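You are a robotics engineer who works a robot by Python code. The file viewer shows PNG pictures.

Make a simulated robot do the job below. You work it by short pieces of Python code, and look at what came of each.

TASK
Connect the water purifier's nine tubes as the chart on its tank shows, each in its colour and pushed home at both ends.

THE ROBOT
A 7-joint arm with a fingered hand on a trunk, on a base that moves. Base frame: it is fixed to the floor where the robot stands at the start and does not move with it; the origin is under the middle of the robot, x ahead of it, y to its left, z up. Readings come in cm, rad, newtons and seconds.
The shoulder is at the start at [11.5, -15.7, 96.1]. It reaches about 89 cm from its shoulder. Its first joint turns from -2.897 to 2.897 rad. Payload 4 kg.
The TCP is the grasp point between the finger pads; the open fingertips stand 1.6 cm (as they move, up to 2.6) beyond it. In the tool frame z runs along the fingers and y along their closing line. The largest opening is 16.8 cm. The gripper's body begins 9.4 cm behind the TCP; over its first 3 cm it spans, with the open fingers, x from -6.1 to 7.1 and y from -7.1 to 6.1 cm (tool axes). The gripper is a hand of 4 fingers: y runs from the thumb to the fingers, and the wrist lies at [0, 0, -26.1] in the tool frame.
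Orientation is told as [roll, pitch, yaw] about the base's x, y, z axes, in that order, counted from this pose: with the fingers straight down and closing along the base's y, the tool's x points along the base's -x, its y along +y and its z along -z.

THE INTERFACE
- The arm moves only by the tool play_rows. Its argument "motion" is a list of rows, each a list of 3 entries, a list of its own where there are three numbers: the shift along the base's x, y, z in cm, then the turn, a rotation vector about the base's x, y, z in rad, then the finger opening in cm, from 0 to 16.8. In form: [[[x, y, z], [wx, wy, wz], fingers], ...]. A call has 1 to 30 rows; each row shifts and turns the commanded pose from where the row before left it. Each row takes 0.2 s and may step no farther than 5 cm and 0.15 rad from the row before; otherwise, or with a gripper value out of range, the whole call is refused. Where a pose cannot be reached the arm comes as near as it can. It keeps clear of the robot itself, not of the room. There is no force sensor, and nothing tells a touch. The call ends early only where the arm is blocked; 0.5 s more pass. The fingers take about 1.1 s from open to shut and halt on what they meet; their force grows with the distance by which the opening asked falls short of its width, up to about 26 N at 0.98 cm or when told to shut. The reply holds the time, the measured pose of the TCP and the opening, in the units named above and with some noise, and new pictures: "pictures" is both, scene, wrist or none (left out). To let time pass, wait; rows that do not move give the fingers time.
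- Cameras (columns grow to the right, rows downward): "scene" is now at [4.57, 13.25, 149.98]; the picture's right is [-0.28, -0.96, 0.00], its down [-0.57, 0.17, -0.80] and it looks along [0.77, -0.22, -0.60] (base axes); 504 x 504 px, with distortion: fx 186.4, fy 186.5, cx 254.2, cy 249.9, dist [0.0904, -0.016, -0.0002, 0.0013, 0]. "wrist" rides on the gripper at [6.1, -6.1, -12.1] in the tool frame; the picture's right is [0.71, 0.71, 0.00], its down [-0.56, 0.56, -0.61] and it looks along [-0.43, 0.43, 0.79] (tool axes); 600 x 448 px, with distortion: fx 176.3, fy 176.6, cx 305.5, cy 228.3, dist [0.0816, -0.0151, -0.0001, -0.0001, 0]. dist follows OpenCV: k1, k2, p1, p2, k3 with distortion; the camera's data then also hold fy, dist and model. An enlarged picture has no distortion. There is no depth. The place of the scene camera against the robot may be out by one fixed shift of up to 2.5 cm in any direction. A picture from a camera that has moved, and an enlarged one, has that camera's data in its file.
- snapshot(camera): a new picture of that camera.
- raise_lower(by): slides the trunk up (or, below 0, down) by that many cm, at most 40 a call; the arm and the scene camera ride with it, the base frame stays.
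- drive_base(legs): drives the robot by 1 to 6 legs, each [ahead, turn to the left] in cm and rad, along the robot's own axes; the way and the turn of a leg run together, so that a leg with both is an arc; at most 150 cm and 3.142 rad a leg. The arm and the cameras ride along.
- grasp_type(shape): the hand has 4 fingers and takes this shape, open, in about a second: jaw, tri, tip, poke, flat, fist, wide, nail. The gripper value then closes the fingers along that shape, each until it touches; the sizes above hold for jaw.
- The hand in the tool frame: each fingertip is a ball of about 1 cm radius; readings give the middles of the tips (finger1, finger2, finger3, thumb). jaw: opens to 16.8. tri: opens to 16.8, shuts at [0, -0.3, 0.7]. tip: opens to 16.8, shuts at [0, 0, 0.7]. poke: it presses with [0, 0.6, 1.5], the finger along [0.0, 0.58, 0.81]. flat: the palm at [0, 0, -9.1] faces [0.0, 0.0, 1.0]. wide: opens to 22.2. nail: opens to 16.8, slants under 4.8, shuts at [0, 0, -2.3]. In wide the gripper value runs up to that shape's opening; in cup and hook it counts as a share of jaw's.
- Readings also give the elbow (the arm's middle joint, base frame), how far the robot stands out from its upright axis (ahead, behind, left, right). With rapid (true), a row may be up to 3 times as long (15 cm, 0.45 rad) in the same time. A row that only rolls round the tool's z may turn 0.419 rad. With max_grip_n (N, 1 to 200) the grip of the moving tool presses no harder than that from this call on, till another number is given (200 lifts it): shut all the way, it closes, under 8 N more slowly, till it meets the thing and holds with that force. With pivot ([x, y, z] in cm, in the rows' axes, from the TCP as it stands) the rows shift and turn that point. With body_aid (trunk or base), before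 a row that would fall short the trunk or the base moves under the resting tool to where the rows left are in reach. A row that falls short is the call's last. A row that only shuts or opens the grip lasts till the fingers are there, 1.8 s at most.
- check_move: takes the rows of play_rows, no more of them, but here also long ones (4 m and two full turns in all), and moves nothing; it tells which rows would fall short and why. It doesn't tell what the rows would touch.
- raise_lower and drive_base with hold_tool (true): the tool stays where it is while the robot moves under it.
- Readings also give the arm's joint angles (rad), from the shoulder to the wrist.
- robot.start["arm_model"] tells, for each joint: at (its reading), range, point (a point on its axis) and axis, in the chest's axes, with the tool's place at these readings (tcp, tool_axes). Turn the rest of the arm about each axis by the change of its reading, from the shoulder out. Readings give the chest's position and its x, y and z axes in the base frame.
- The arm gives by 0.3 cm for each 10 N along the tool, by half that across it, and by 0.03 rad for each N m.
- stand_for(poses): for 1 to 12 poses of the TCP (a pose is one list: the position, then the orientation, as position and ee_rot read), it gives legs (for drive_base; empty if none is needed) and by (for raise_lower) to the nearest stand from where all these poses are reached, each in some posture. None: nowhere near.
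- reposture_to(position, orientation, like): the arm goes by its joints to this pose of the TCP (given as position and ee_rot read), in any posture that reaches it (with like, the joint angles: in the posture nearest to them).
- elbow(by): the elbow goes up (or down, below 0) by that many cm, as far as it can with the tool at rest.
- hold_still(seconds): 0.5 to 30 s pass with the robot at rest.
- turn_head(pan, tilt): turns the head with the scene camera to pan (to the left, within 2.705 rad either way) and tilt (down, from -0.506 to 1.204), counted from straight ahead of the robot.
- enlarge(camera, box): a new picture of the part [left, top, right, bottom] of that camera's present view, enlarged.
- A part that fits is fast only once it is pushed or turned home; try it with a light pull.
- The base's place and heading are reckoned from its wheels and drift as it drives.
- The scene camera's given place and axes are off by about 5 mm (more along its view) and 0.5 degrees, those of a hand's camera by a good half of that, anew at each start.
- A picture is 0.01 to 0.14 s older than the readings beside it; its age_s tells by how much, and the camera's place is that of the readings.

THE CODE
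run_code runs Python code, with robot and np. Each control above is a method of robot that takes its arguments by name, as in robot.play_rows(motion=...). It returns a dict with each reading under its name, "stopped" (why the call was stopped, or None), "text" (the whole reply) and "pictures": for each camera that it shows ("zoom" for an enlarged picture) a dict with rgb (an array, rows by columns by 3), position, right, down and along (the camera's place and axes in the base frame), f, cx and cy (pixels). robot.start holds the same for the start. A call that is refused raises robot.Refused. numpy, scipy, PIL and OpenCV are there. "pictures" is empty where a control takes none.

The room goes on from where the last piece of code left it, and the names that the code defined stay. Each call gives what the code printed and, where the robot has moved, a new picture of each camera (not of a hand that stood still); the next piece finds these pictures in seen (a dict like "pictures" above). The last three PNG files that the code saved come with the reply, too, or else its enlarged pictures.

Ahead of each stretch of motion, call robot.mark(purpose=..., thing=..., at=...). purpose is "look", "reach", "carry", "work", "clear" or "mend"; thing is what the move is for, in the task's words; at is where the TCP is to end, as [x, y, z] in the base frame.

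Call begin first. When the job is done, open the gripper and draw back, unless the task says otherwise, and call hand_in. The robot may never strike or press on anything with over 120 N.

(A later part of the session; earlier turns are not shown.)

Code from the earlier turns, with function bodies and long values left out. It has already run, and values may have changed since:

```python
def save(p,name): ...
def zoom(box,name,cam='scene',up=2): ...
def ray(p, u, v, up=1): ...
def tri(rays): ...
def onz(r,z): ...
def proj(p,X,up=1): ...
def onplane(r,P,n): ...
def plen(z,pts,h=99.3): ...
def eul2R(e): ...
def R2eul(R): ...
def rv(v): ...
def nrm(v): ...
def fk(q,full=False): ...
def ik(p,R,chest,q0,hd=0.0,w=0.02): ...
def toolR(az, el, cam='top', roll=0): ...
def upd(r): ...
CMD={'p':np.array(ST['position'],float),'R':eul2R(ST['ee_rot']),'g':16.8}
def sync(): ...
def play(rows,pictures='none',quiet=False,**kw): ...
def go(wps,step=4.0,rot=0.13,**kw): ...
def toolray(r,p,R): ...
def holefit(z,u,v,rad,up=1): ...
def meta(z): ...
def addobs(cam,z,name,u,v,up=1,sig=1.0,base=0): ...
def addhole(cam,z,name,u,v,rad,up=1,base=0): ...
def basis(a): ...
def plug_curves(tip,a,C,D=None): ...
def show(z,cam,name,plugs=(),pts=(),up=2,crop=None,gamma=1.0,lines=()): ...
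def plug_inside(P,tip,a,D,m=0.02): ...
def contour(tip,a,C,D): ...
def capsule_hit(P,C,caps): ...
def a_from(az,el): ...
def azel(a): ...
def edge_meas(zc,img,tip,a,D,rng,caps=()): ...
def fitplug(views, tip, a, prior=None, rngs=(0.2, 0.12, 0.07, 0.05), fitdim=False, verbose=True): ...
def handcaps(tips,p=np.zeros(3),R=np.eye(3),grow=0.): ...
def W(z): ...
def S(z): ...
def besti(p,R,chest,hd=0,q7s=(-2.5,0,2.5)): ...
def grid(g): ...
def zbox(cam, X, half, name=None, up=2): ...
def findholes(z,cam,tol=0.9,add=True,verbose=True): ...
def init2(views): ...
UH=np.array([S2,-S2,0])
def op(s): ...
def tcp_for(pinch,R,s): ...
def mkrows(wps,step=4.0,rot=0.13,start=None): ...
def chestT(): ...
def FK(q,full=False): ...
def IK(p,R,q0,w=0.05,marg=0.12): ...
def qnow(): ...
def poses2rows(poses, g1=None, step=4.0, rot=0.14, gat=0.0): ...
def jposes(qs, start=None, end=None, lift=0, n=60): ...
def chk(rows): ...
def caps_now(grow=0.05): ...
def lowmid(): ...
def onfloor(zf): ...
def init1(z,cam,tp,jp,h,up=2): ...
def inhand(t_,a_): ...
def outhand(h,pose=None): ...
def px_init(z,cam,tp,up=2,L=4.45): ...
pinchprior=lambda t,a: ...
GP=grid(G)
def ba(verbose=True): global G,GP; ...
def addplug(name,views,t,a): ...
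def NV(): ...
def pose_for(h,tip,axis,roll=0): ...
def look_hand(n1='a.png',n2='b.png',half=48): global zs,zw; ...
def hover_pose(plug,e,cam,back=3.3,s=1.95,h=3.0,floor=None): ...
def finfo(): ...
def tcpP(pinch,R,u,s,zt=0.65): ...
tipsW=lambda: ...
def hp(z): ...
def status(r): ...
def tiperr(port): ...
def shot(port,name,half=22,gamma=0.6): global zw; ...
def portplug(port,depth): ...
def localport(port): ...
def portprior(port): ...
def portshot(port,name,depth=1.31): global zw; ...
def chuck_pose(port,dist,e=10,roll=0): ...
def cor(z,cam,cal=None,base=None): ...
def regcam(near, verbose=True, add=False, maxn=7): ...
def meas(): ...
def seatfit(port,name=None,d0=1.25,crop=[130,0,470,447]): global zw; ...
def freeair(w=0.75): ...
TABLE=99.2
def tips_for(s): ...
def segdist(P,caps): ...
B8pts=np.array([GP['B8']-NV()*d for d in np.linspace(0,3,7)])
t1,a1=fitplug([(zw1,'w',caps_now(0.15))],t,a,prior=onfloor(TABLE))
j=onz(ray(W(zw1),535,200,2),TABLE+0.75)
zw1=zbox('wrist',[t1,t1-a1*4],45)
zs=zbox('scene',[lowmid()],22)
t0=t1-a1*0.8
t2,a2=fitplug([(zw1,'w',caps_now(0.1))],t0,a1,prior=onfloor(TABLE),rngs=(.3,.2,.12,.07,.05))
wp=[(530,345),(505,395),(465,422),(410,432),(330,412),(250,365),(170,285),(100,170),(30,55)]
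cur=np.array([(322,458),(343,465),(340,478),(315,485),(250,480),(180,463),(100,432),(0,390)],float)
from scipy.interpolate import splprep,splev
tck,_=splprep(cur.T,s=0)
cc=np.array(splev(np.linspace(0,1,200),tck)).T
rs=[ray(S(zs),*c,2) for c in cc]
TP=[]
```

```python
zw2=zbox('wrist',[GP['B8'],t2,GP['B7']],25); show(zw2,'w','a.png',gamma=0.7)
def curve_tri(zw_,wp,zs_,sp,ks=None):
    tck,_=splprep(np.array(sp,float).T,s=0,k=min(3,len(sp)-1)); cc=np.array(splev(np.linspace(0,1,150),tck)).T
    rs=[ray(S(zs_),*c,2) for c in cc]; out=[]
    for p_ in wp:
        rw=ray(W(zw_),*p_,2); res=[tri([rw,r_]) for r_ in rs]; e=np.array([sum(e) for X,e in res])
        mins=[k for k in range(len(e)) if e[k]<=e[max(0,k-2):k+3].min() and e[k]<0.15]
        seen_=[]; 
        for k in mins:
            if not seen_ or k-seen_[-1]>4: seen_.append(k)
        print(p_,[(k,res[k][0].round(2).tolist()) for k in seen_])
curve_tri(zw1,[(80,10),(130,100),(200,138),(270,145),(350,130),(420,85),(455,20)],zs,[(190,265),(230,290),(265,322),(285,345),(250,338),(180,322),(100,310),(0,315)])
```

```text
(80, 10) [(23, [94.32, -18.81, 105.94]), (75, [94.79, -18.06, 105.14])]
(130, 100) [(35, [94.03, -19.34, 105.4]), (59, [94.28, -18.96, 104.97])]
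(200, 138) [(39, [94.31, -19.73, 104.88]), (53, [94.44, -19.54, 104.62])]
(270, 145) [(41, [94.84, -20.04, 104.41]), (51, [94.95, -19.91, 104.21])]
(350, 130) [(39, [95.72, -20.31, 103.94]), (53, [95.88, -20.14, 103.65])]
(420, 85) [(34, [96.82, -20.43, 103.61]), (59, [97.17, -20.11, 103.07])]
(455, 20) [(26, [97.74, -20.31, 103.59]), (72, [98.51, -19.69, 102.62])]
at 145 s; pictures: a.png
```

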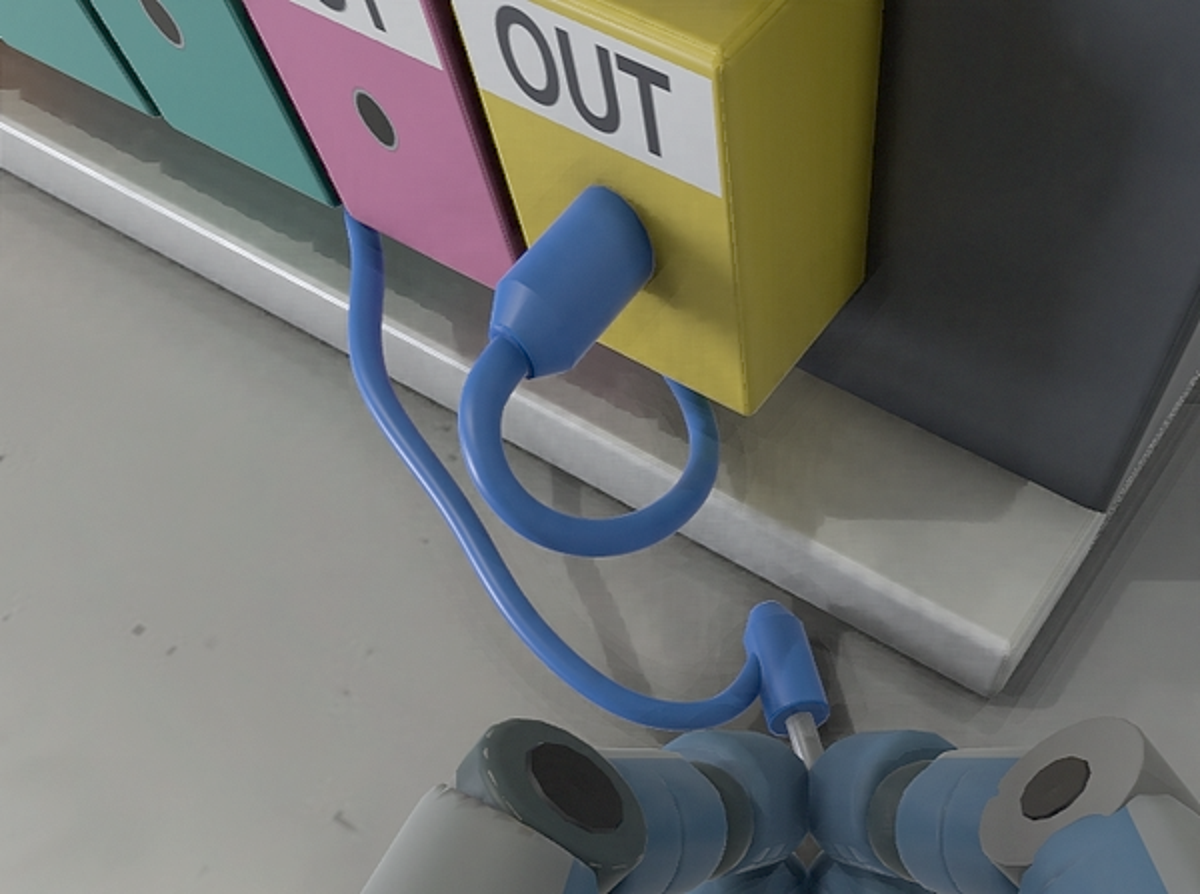

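```python
R=toolR(15,42,'top'); u=R@UH; s=1.65
cen=np.array([94.15,-20.3,0]); cen[2]=TABLE+0.9+s*u[2]
pg=cen-R[:,2]*0.65; print(pg,op(s))
curl=np.array([[94.32,-18.81,105.94],[94.15,-19.2,105.2],[94.4,-19.6,104.7],[94.9,-20,104.3],[95.88,-20.14,103.65],[97.17,-20.11,103.07]])
for s_,dz in ((s,0),(0.75,-0.6)):
    caps=handcaps(tips_for(s_),pg+[0,0,dz],R); print('curl',(segdist(curl,caps)-.3).min().round(2),'plug',(segdist(B8pts,caps)-0.7).min().round(2),'arch',(segdist(np.array(TP[1:]),caps)-.3).round(2)[::4],'plug2',(segdist(np.array([t2-a2*d for d in (0,1.3,2,3)]),caps)-.7).min().round(2))
robot.mark(purpose='mend',thing='blue tube, behind its second plug',at=pg.round(1).tolist())
r=go([(pg+[-2.6,-1.5,0.9],R,op(s),2.5),(pg+[-0.8,-0.2,0.3],None,None),(pg,None,None)]); finfo()
zw1=zbox('wrist',[pg,t2],50); show(zw1,'w','a.png',[],gamma=0.7)
zs=zbox('scene',[pg],22); show(zs,'s','b.png',gamma=0.8)
```

```text
[ 93.68 -20.43 101.76] 2.7469047558312134
curl 0.45 plug 1.0 arch [ 0.81 -0.12  0.35 -0.22] plug2 0.76
curl 0.53 plug 1.53 arch [-0.42 -0.49 -0.18 -0.8 ] plug2 1.05
t 146.7 stop None cmd [ 93.68 -20.43 101.76] read-cmd [-0.07  0.17  0.11] g 2.45 q [ 0.24  0.36  0.64  1.44 -0.65  0.36  1.95]
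   err [-0.16  0.29 -0.04] [0. 0. 0.]
g 2.45 tips(u,w,z): cam side [ 1.6  -1.6   0.62] [1.63 1.58 0.62] far side [-1.55 -1.68  0.65] [-1.57  1.68  0.68] z world [102.52 100.17 100.14 102.55]
at 147 s; pictures: scene, wrist, a.png, b.png
```

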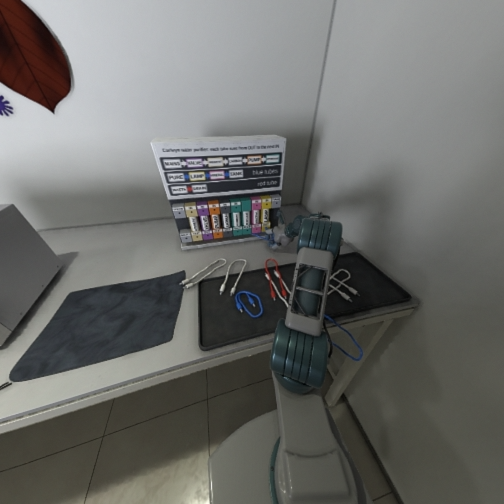

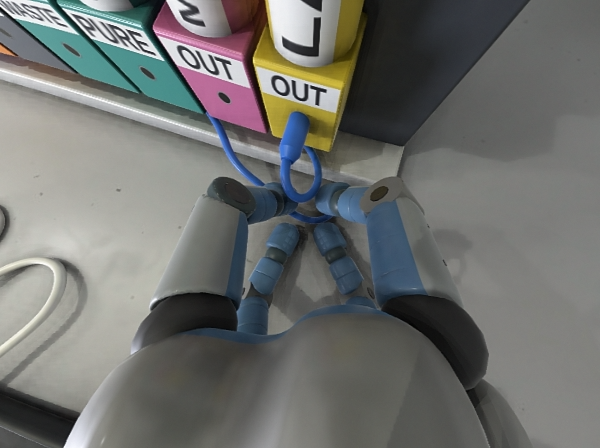

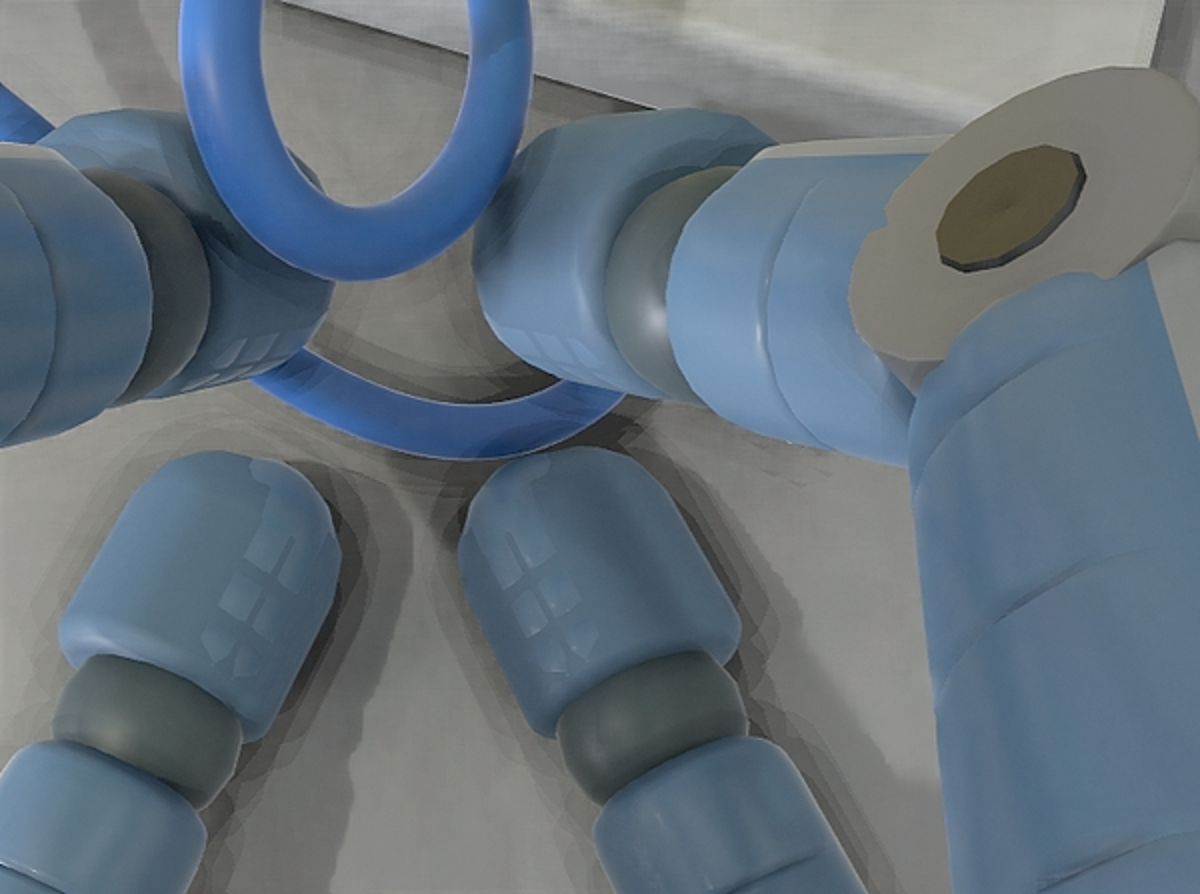

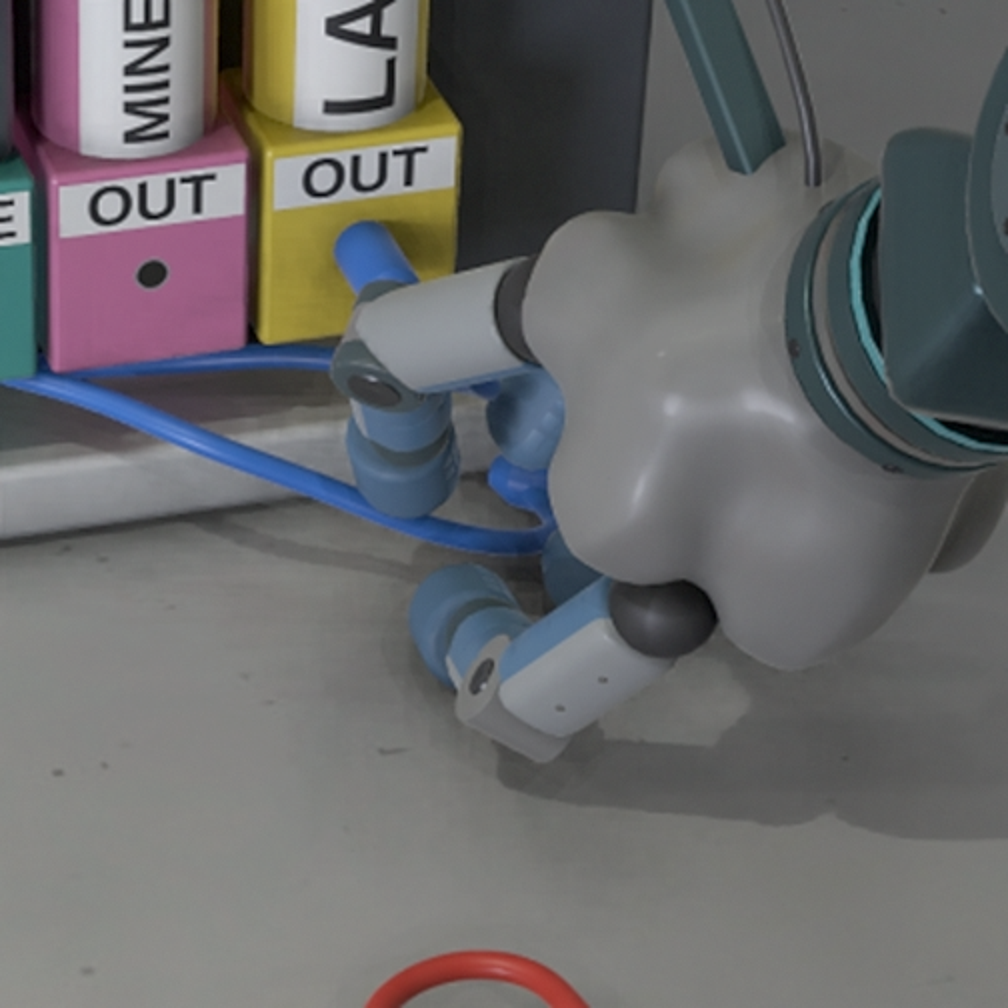

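```python
curve_tri(zw1,[(290,375),(350,405),(420,425),(490,430),(550,418),(590,400),(20,115)],zs,[(30,380),(120,412),(220,455),(330,492),(420,525),(480,540),(530,542),(548,535)])
print(tipsW())
```

```text
(290, 375) [(119, [94.1, -18.81, 101.15])]
(350, 405) [(127, [94.01, -19.48, 100.89])]
(420, 425) [(135, [94.07, -20.23, 100.58])]
(490, 430) [(142, [94.28, -20.96, 100.29])]
(550, 418) [(147, [94.64, -21.56, 100.08])]
(590, 400) [(149, [95.03, -21.92, 99.85])]
(20, 115) [(75, [95.71, -15.64, 102.19])]
[[ 95.39 -21.28 102.51]
 [ 93.4  -21.9  100.16]
 [ 92.53 -18.65 100.13]
 [ 94.58 -18.21 102.55]]
at 147 s; pictures: none, as the robot has not moved
```

```python
p0=CMD['p'].copy()
r=go([(p0+[0.75,0.2,0.3],None,None),(p0+[0.75,0.2,0.0],None,1.9),(p0+[0.7,0.2,-0.3],None,1.0),(p0+[0.65,0.2,-0.62],None,0.0),(None,None,0.0)],max_grip_n=12); finfo()
zw1=zbox('wrist',[pg,t2],50); show(zw1,'w','a.png',[],gamma=0.7)
zs=zbox('scene',[pg],22); show(zs,'s','b.png',gamma=0.8)
```

```text
t 148.6 stop None cmd [ 94.33 -20.23 101.14] read-cmd [-0.2   0.11  0.16] g 2.07 q [ 0.24  0.36  0.67  1.42 -0.64  0.35  1.95]
   err [-0.16  0.1  -0.08] [0. 0. 0.]
g 2.07 tips(u,w,z): cam side [ 0.66 -0.7   0.11] [1.06 1.07 0.4 ] far side [-0.88 -0.86  0.4 ] [-1.04  0.9   0.3 ] z world [101.47 100.13 100.09 101.58]
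at 149 s; pictures: scene, wrist, a.png, b.png
```

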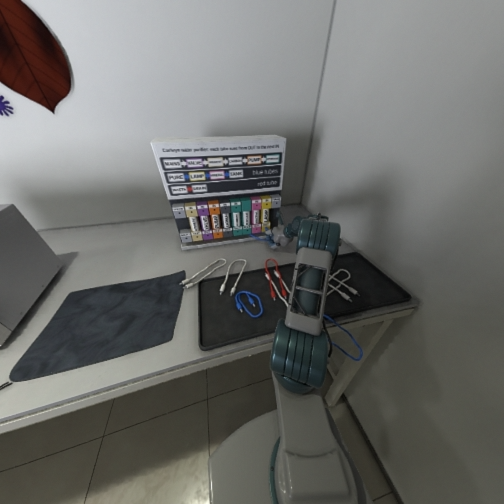

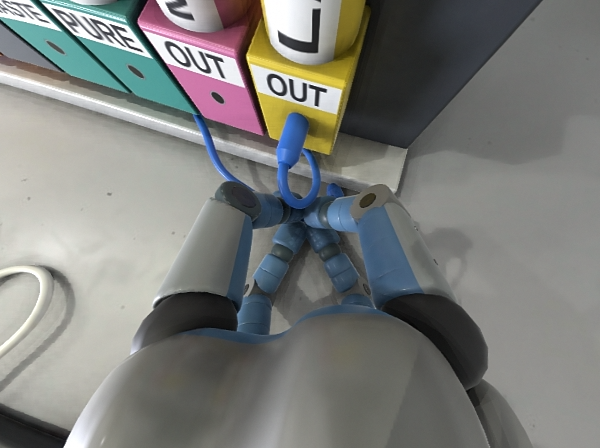

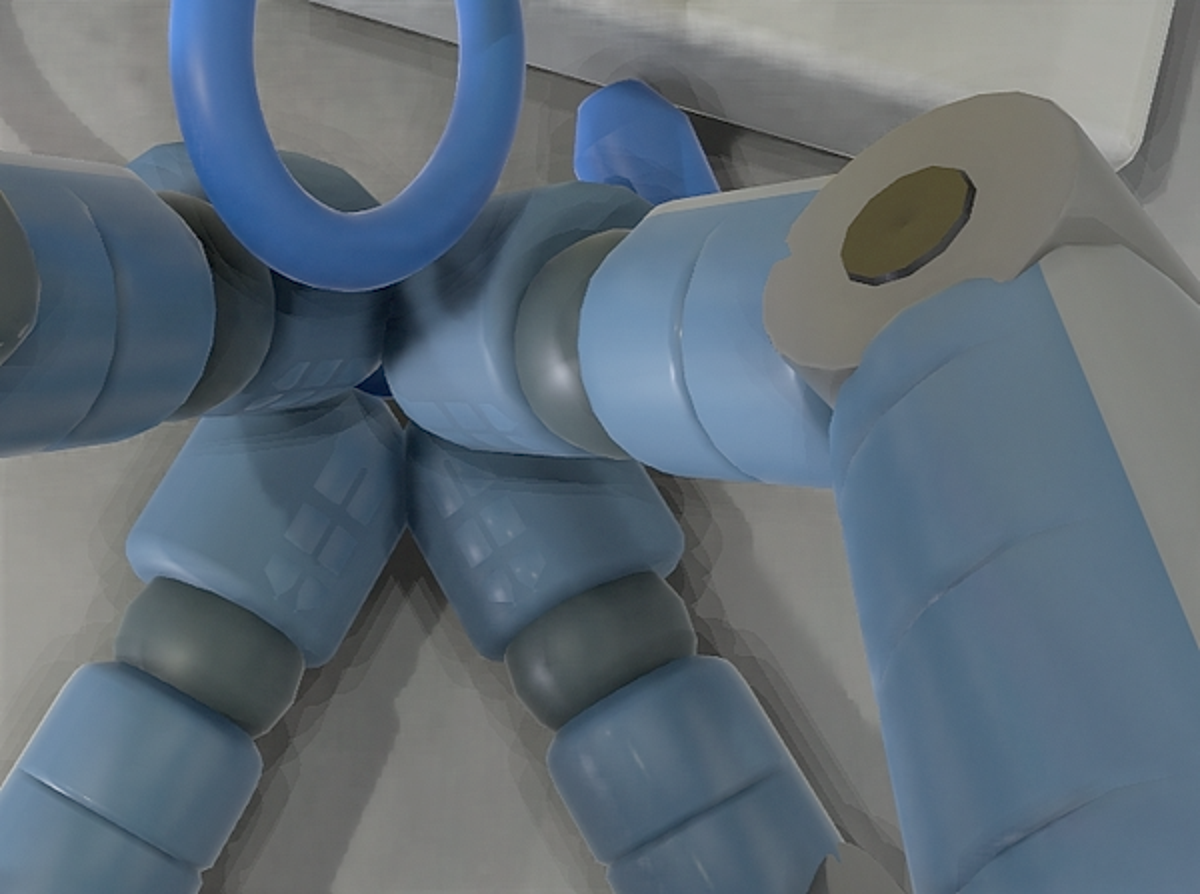

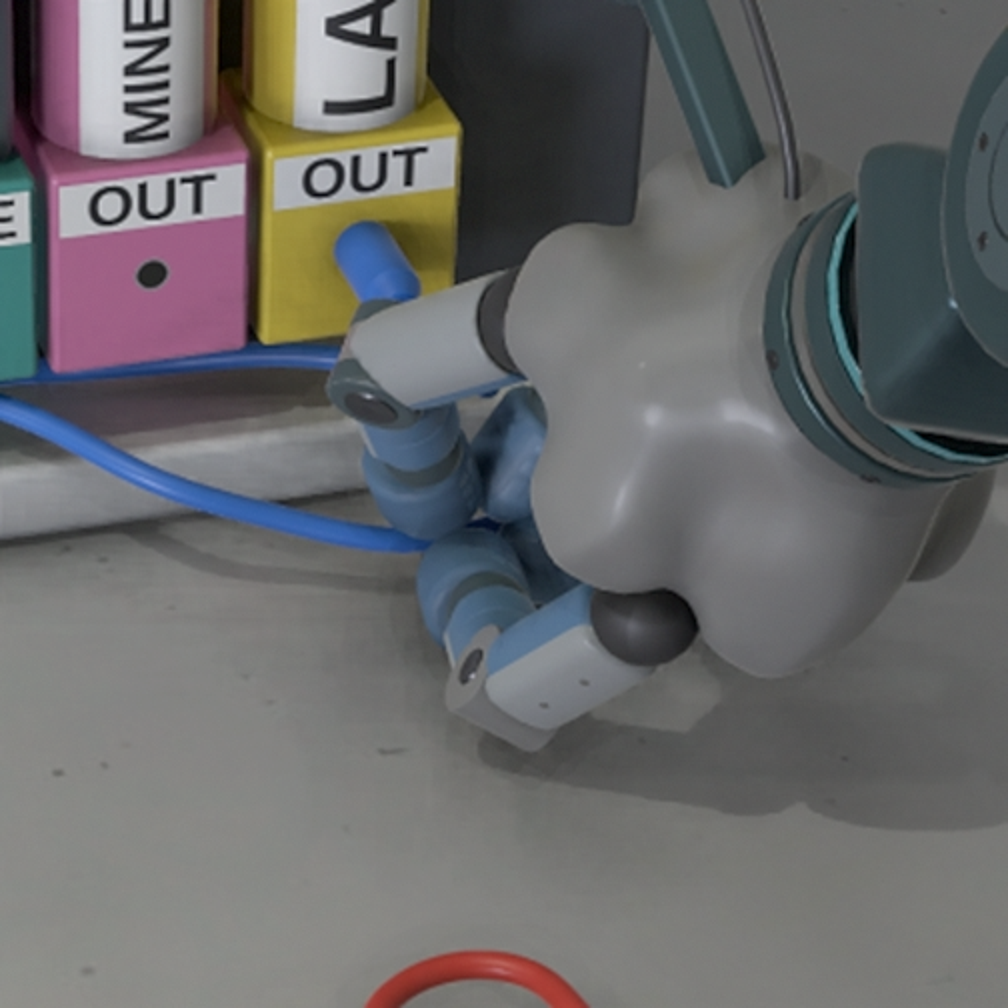

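```python
robot.mark(purpose='mend',thing='blue tube, behind its second plug',at=[82,-22,102])
r=go([(CMD['p']+[-6,-0.8,0.5],None,None,1.0)]); finfo()
zw1=zbox('wrist',[CMD['p'],t2],60); show(zw1,'w','a.png',[],gamma=0.7)
zs=zbox('scene',[CMD['p'],t2],22); show(zs,'s','b.png',gamma=0.8)
```

```text
t 150.5 stop None cmd [ 88.33 -21.03 101.64] read-cmd [-0.18  0.03  0.12] g 1.79 q [ 0.2   0.52  0.51  1.67 -0.71  0.32  1.83]
   err [-0.24  0.02 -0.07] [ 0. -0.  0.]
g 1.79 tips(u,w,z): cam side [ 0.7  -0.64  0.18] [0.95 0.95 0.32] far side [-0.77 -0.71  0.43] [-0.88  0.82  0.27] z world [101.98 100.72 100.75 102.08]
at 151 s; pictures: scene, wrist, a.png, b.png
```

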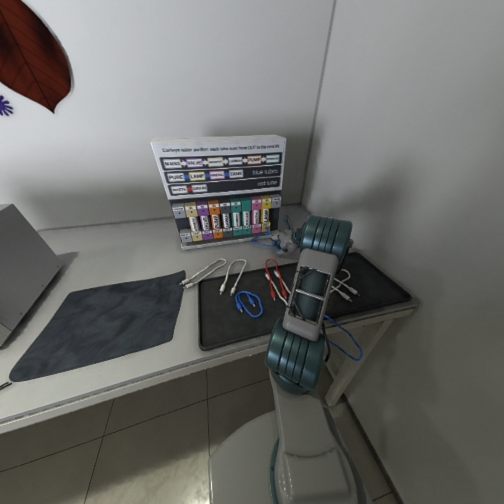

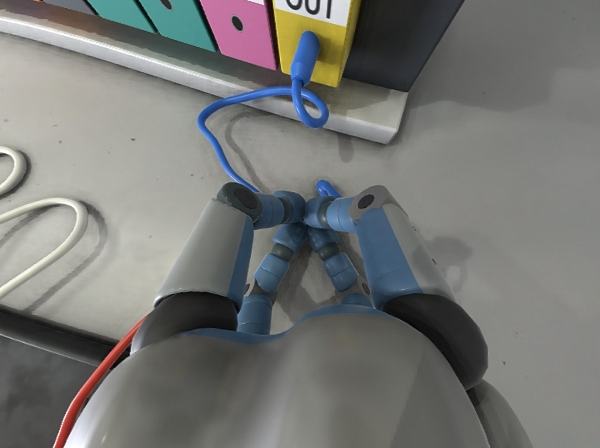

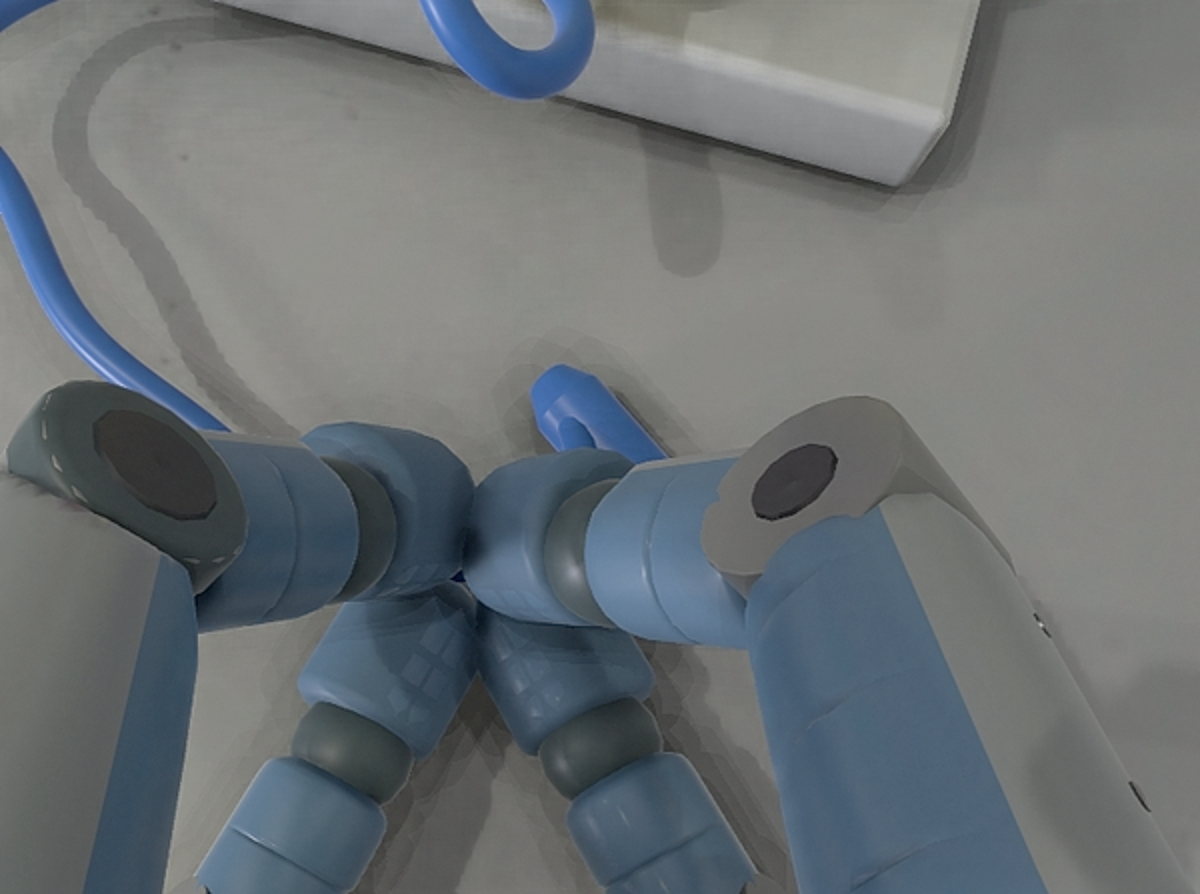

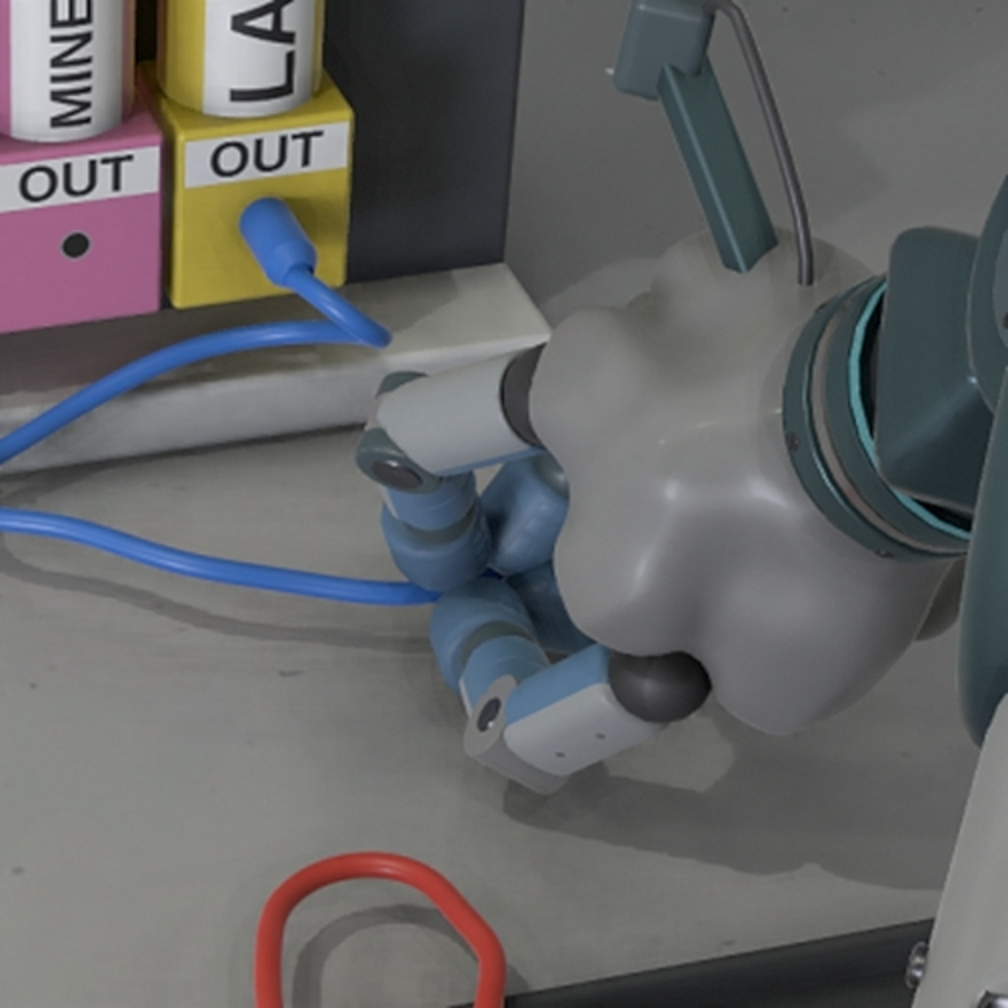

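```python
r=go([(CMD['p']+[-2.5,-0.8,2.5],None,None,1.3),(CMD['p']+[-5,-1.5,5],None,None,1.3)]); finfo()
zw1=zbox('wrist',[CMD['p'],CMD['p']+[5,0,-6]],60); show(zw1,'w','a.png',[],gamma=0.7)
zs=zbox('scene',[CMD['p'],GP['B8']],25); show(zs,'s','b.png',gamma=0.8)
```

```text
t 152.6 stop None cmd [ 83.33 -22.53 106.64] read-cmd [-0.2   0.01 -0.04] g 1.78 q [ 0.25  0.58  0.33  1.77 -0.81  0.42  1.84]
   err [-0.07  0.01 -0.08] [0. 0. 0.]
g 1.78 tips(u,w,z): cam side [ 0.7  -0.64  0.18] [0.95 0.95 0.32] far side [-0.77 -0.71  0.43] [-0.88  0.82  0.27] z world [106.98 105.72 105.75 107.07]
at 154 s; pictures: scene, wrist, a.png, b.png
```

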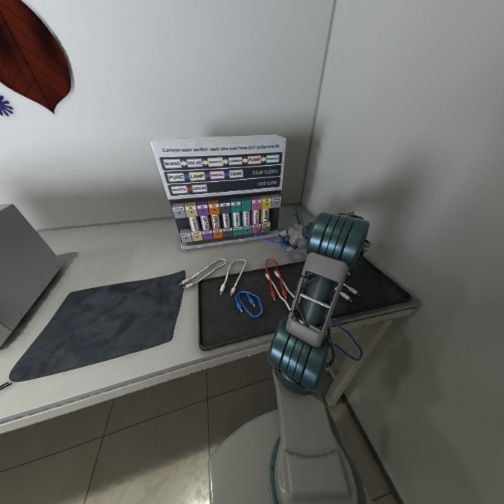

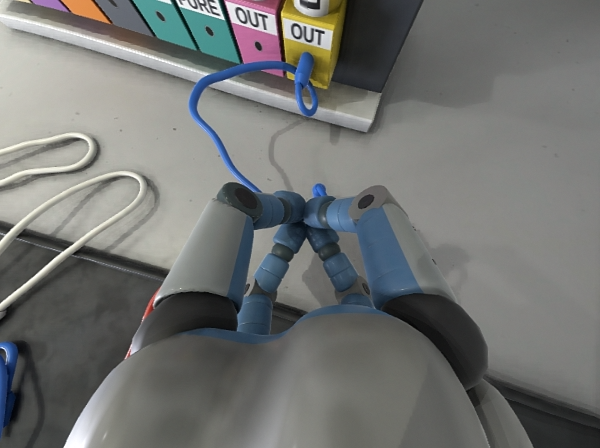

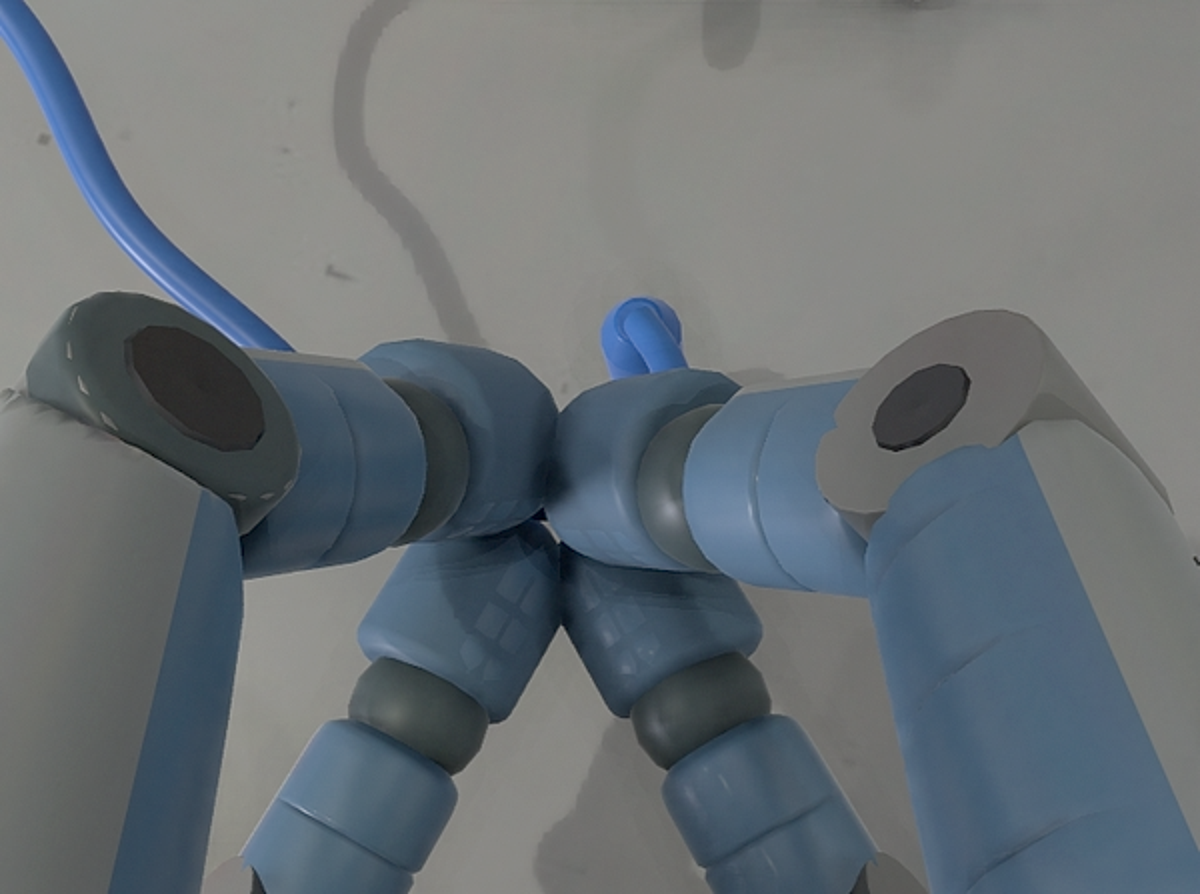

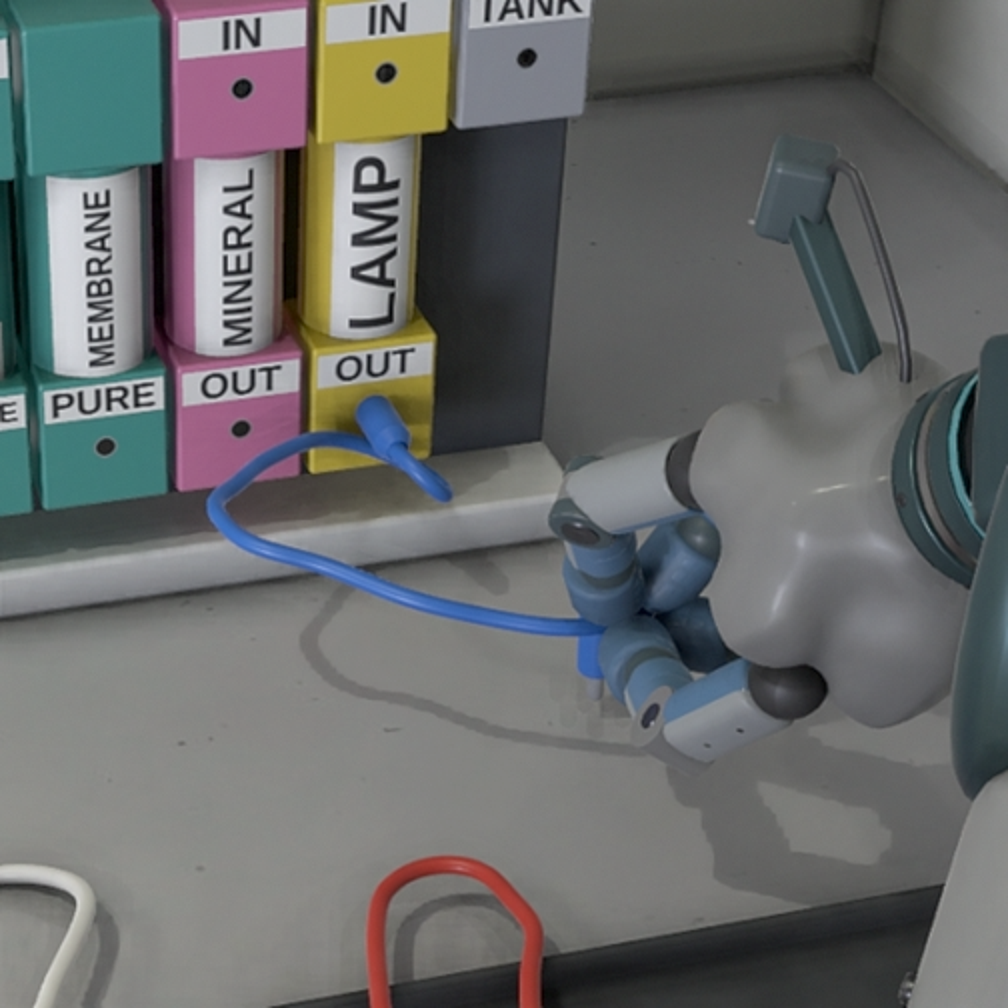

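```python
tipray=ray(S(zs),596,698,2); jray=ray(W(zw1),638,318,2)
# vertical plug: find height on the wrist ray whose plumb line meets the scene ray
best=min(((np.linalg.norm(np.cross(onz(jray,h)-[0,0,4.11]-tipray[0],tipray[1])),h) for h in np.arange(101,108,0.05)))
J=onz(jray,best[1]); print(best,J,'rel',J-CMD['p'])
show(zs,'s','b.png',[(J-[0,0,4.11],np.array([0.001,0,-1]))],gamma=0.8)
```

```text
(np.float64(0.3619091968008946), np.float64(104.4999999999998)) [ 87.49 -22.49 104.5 ] rel [ 4.16  0.03 -2.14]
at 154 s; pictures: b.png
```

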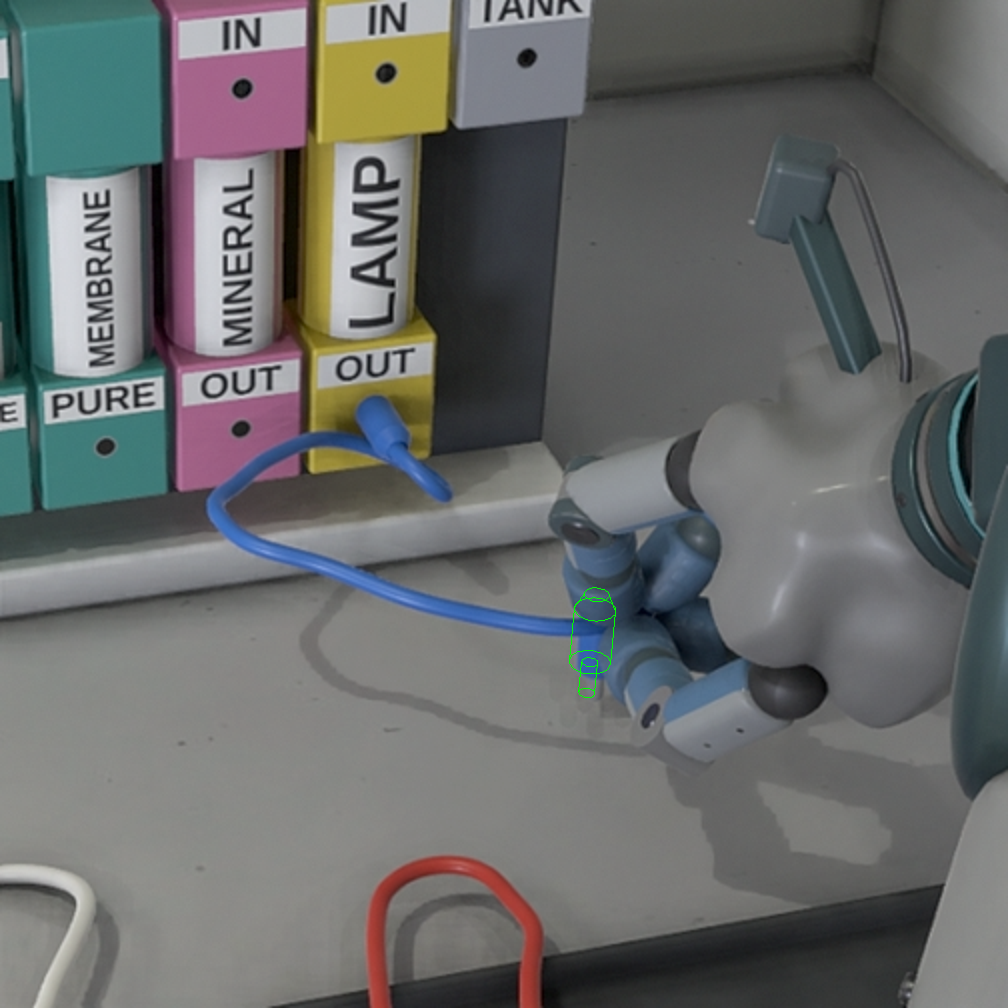

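```python
robot.mark(purpose='mend',thing='blue tube, second plug',at=[82.5,-24.3,101.8])
r=go([([88.3,-23.3,106.7],None,None,1.7),([88.3,-23.3,106.3],None,None),([87.3,-23.5,105.4],None,None),([86.1,-23.7,104.6],None,None),([84.9,-23.9,103.5],None,None),([83.7,-24.1,102.4],None,None),([82.5,-24.3,101.7],None,None)]); finfo()
zw1=zbox('wrist',[CMD['p'],CMD['p']+[9,0,-2]],50); show(zw1,'w','a.png',[],gamma=0.7)
zs=zbox('scene',[CMD['p'],GP['B8']],25); show(zs,'s','b.png',gamma=0.8)
```

```text
t 155.9 stop None cmd [ 82.5 -24.3 101.7] read-cmd [-0.02 -0.03 -0.04] g 1.78 q [ 0.27  0.6   0.42  1.83 -0.79  0.33  1.71]
   err [ 0.06  0.02 -0.02] [ 0. -0.  0.]
g 1.78 tips(u,w,z): cam side [ 0.7  -0.64  0.18] [0.95 0.95 0.32] far side [-0.77 -0.71  0.43] [-0.88  0.82  0.27] z world [102.08 100.81 100.85 102.18]
at 156 s; pictures: scene, wrist, a.png, b.png
```

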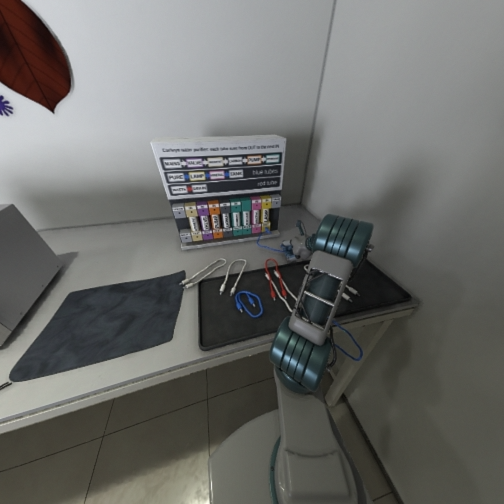

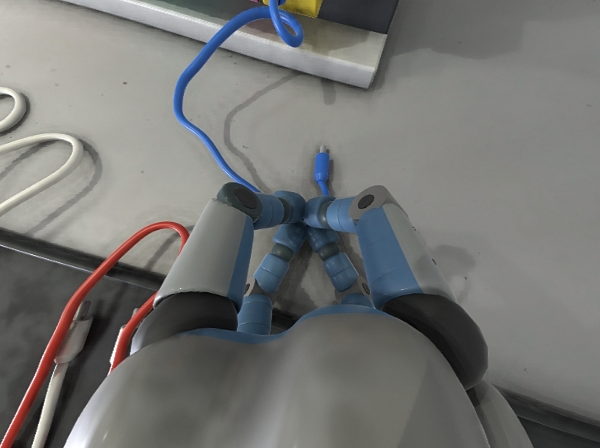

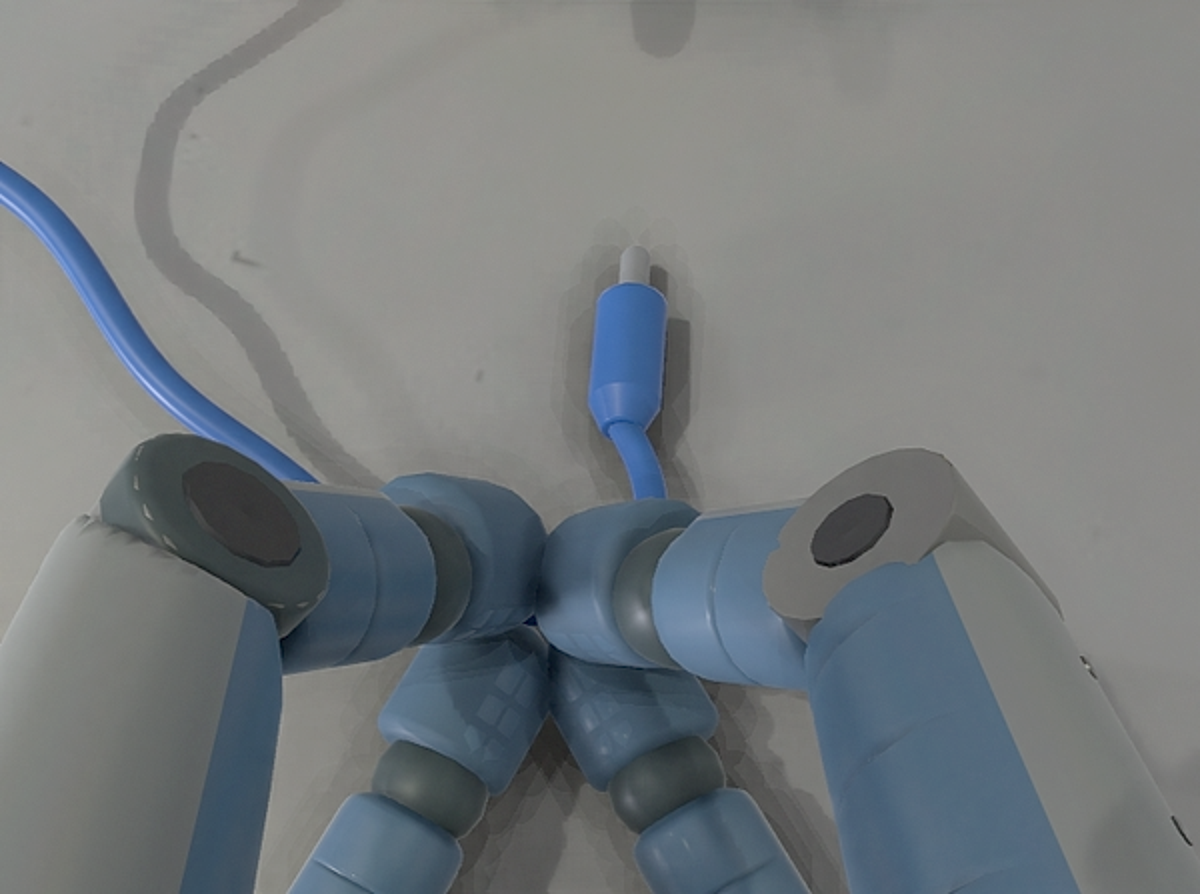

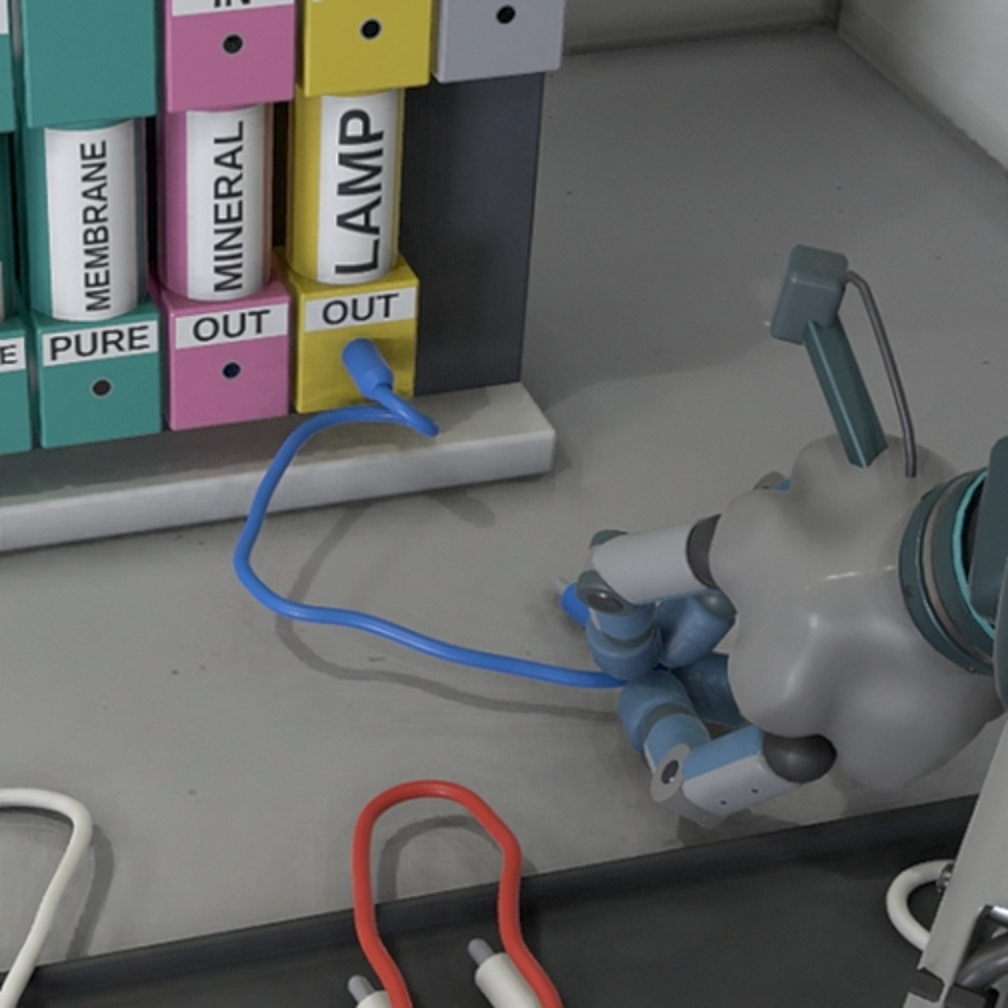

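```python
r=go([(CMD['p']+[0,0,0.1],None,1.9),(CMD['p']+[0,0,0.3],None,3.1)]); finfo()
zw1=zbox('wrist',[CMD['p'],CMD['p']+[9,0,-2]],50); show(zw1,'w','a.png',[],gamma=0.7)
zs=zbox('scene',[CMD['p'],GP['B8']],25); show(zs,'s','b.png',gamma=0.8)
```

```text
t 156.9 stop None cmd [ 82.5 -24.3 102. ] read-cmd [-0.16  0.11  0.03] g 3.09 q [ 0.27  0.6   0.42  1.82 -0.8   0.34  1.72]
   err [-0.    0.08 -0.05] [0. 0. 0.]
g 3.09 tips(u,w,z): cam side [ 1.76 -1.66  0.62] [1.82 1.82 0.76] far side [-1.74 -1.77  0.75] [-1.81  1.81  0.76] z world [102.83 100.14 100.09 102.79]
at 157 s; pictures: scene, wrist, a.png, b.png
```

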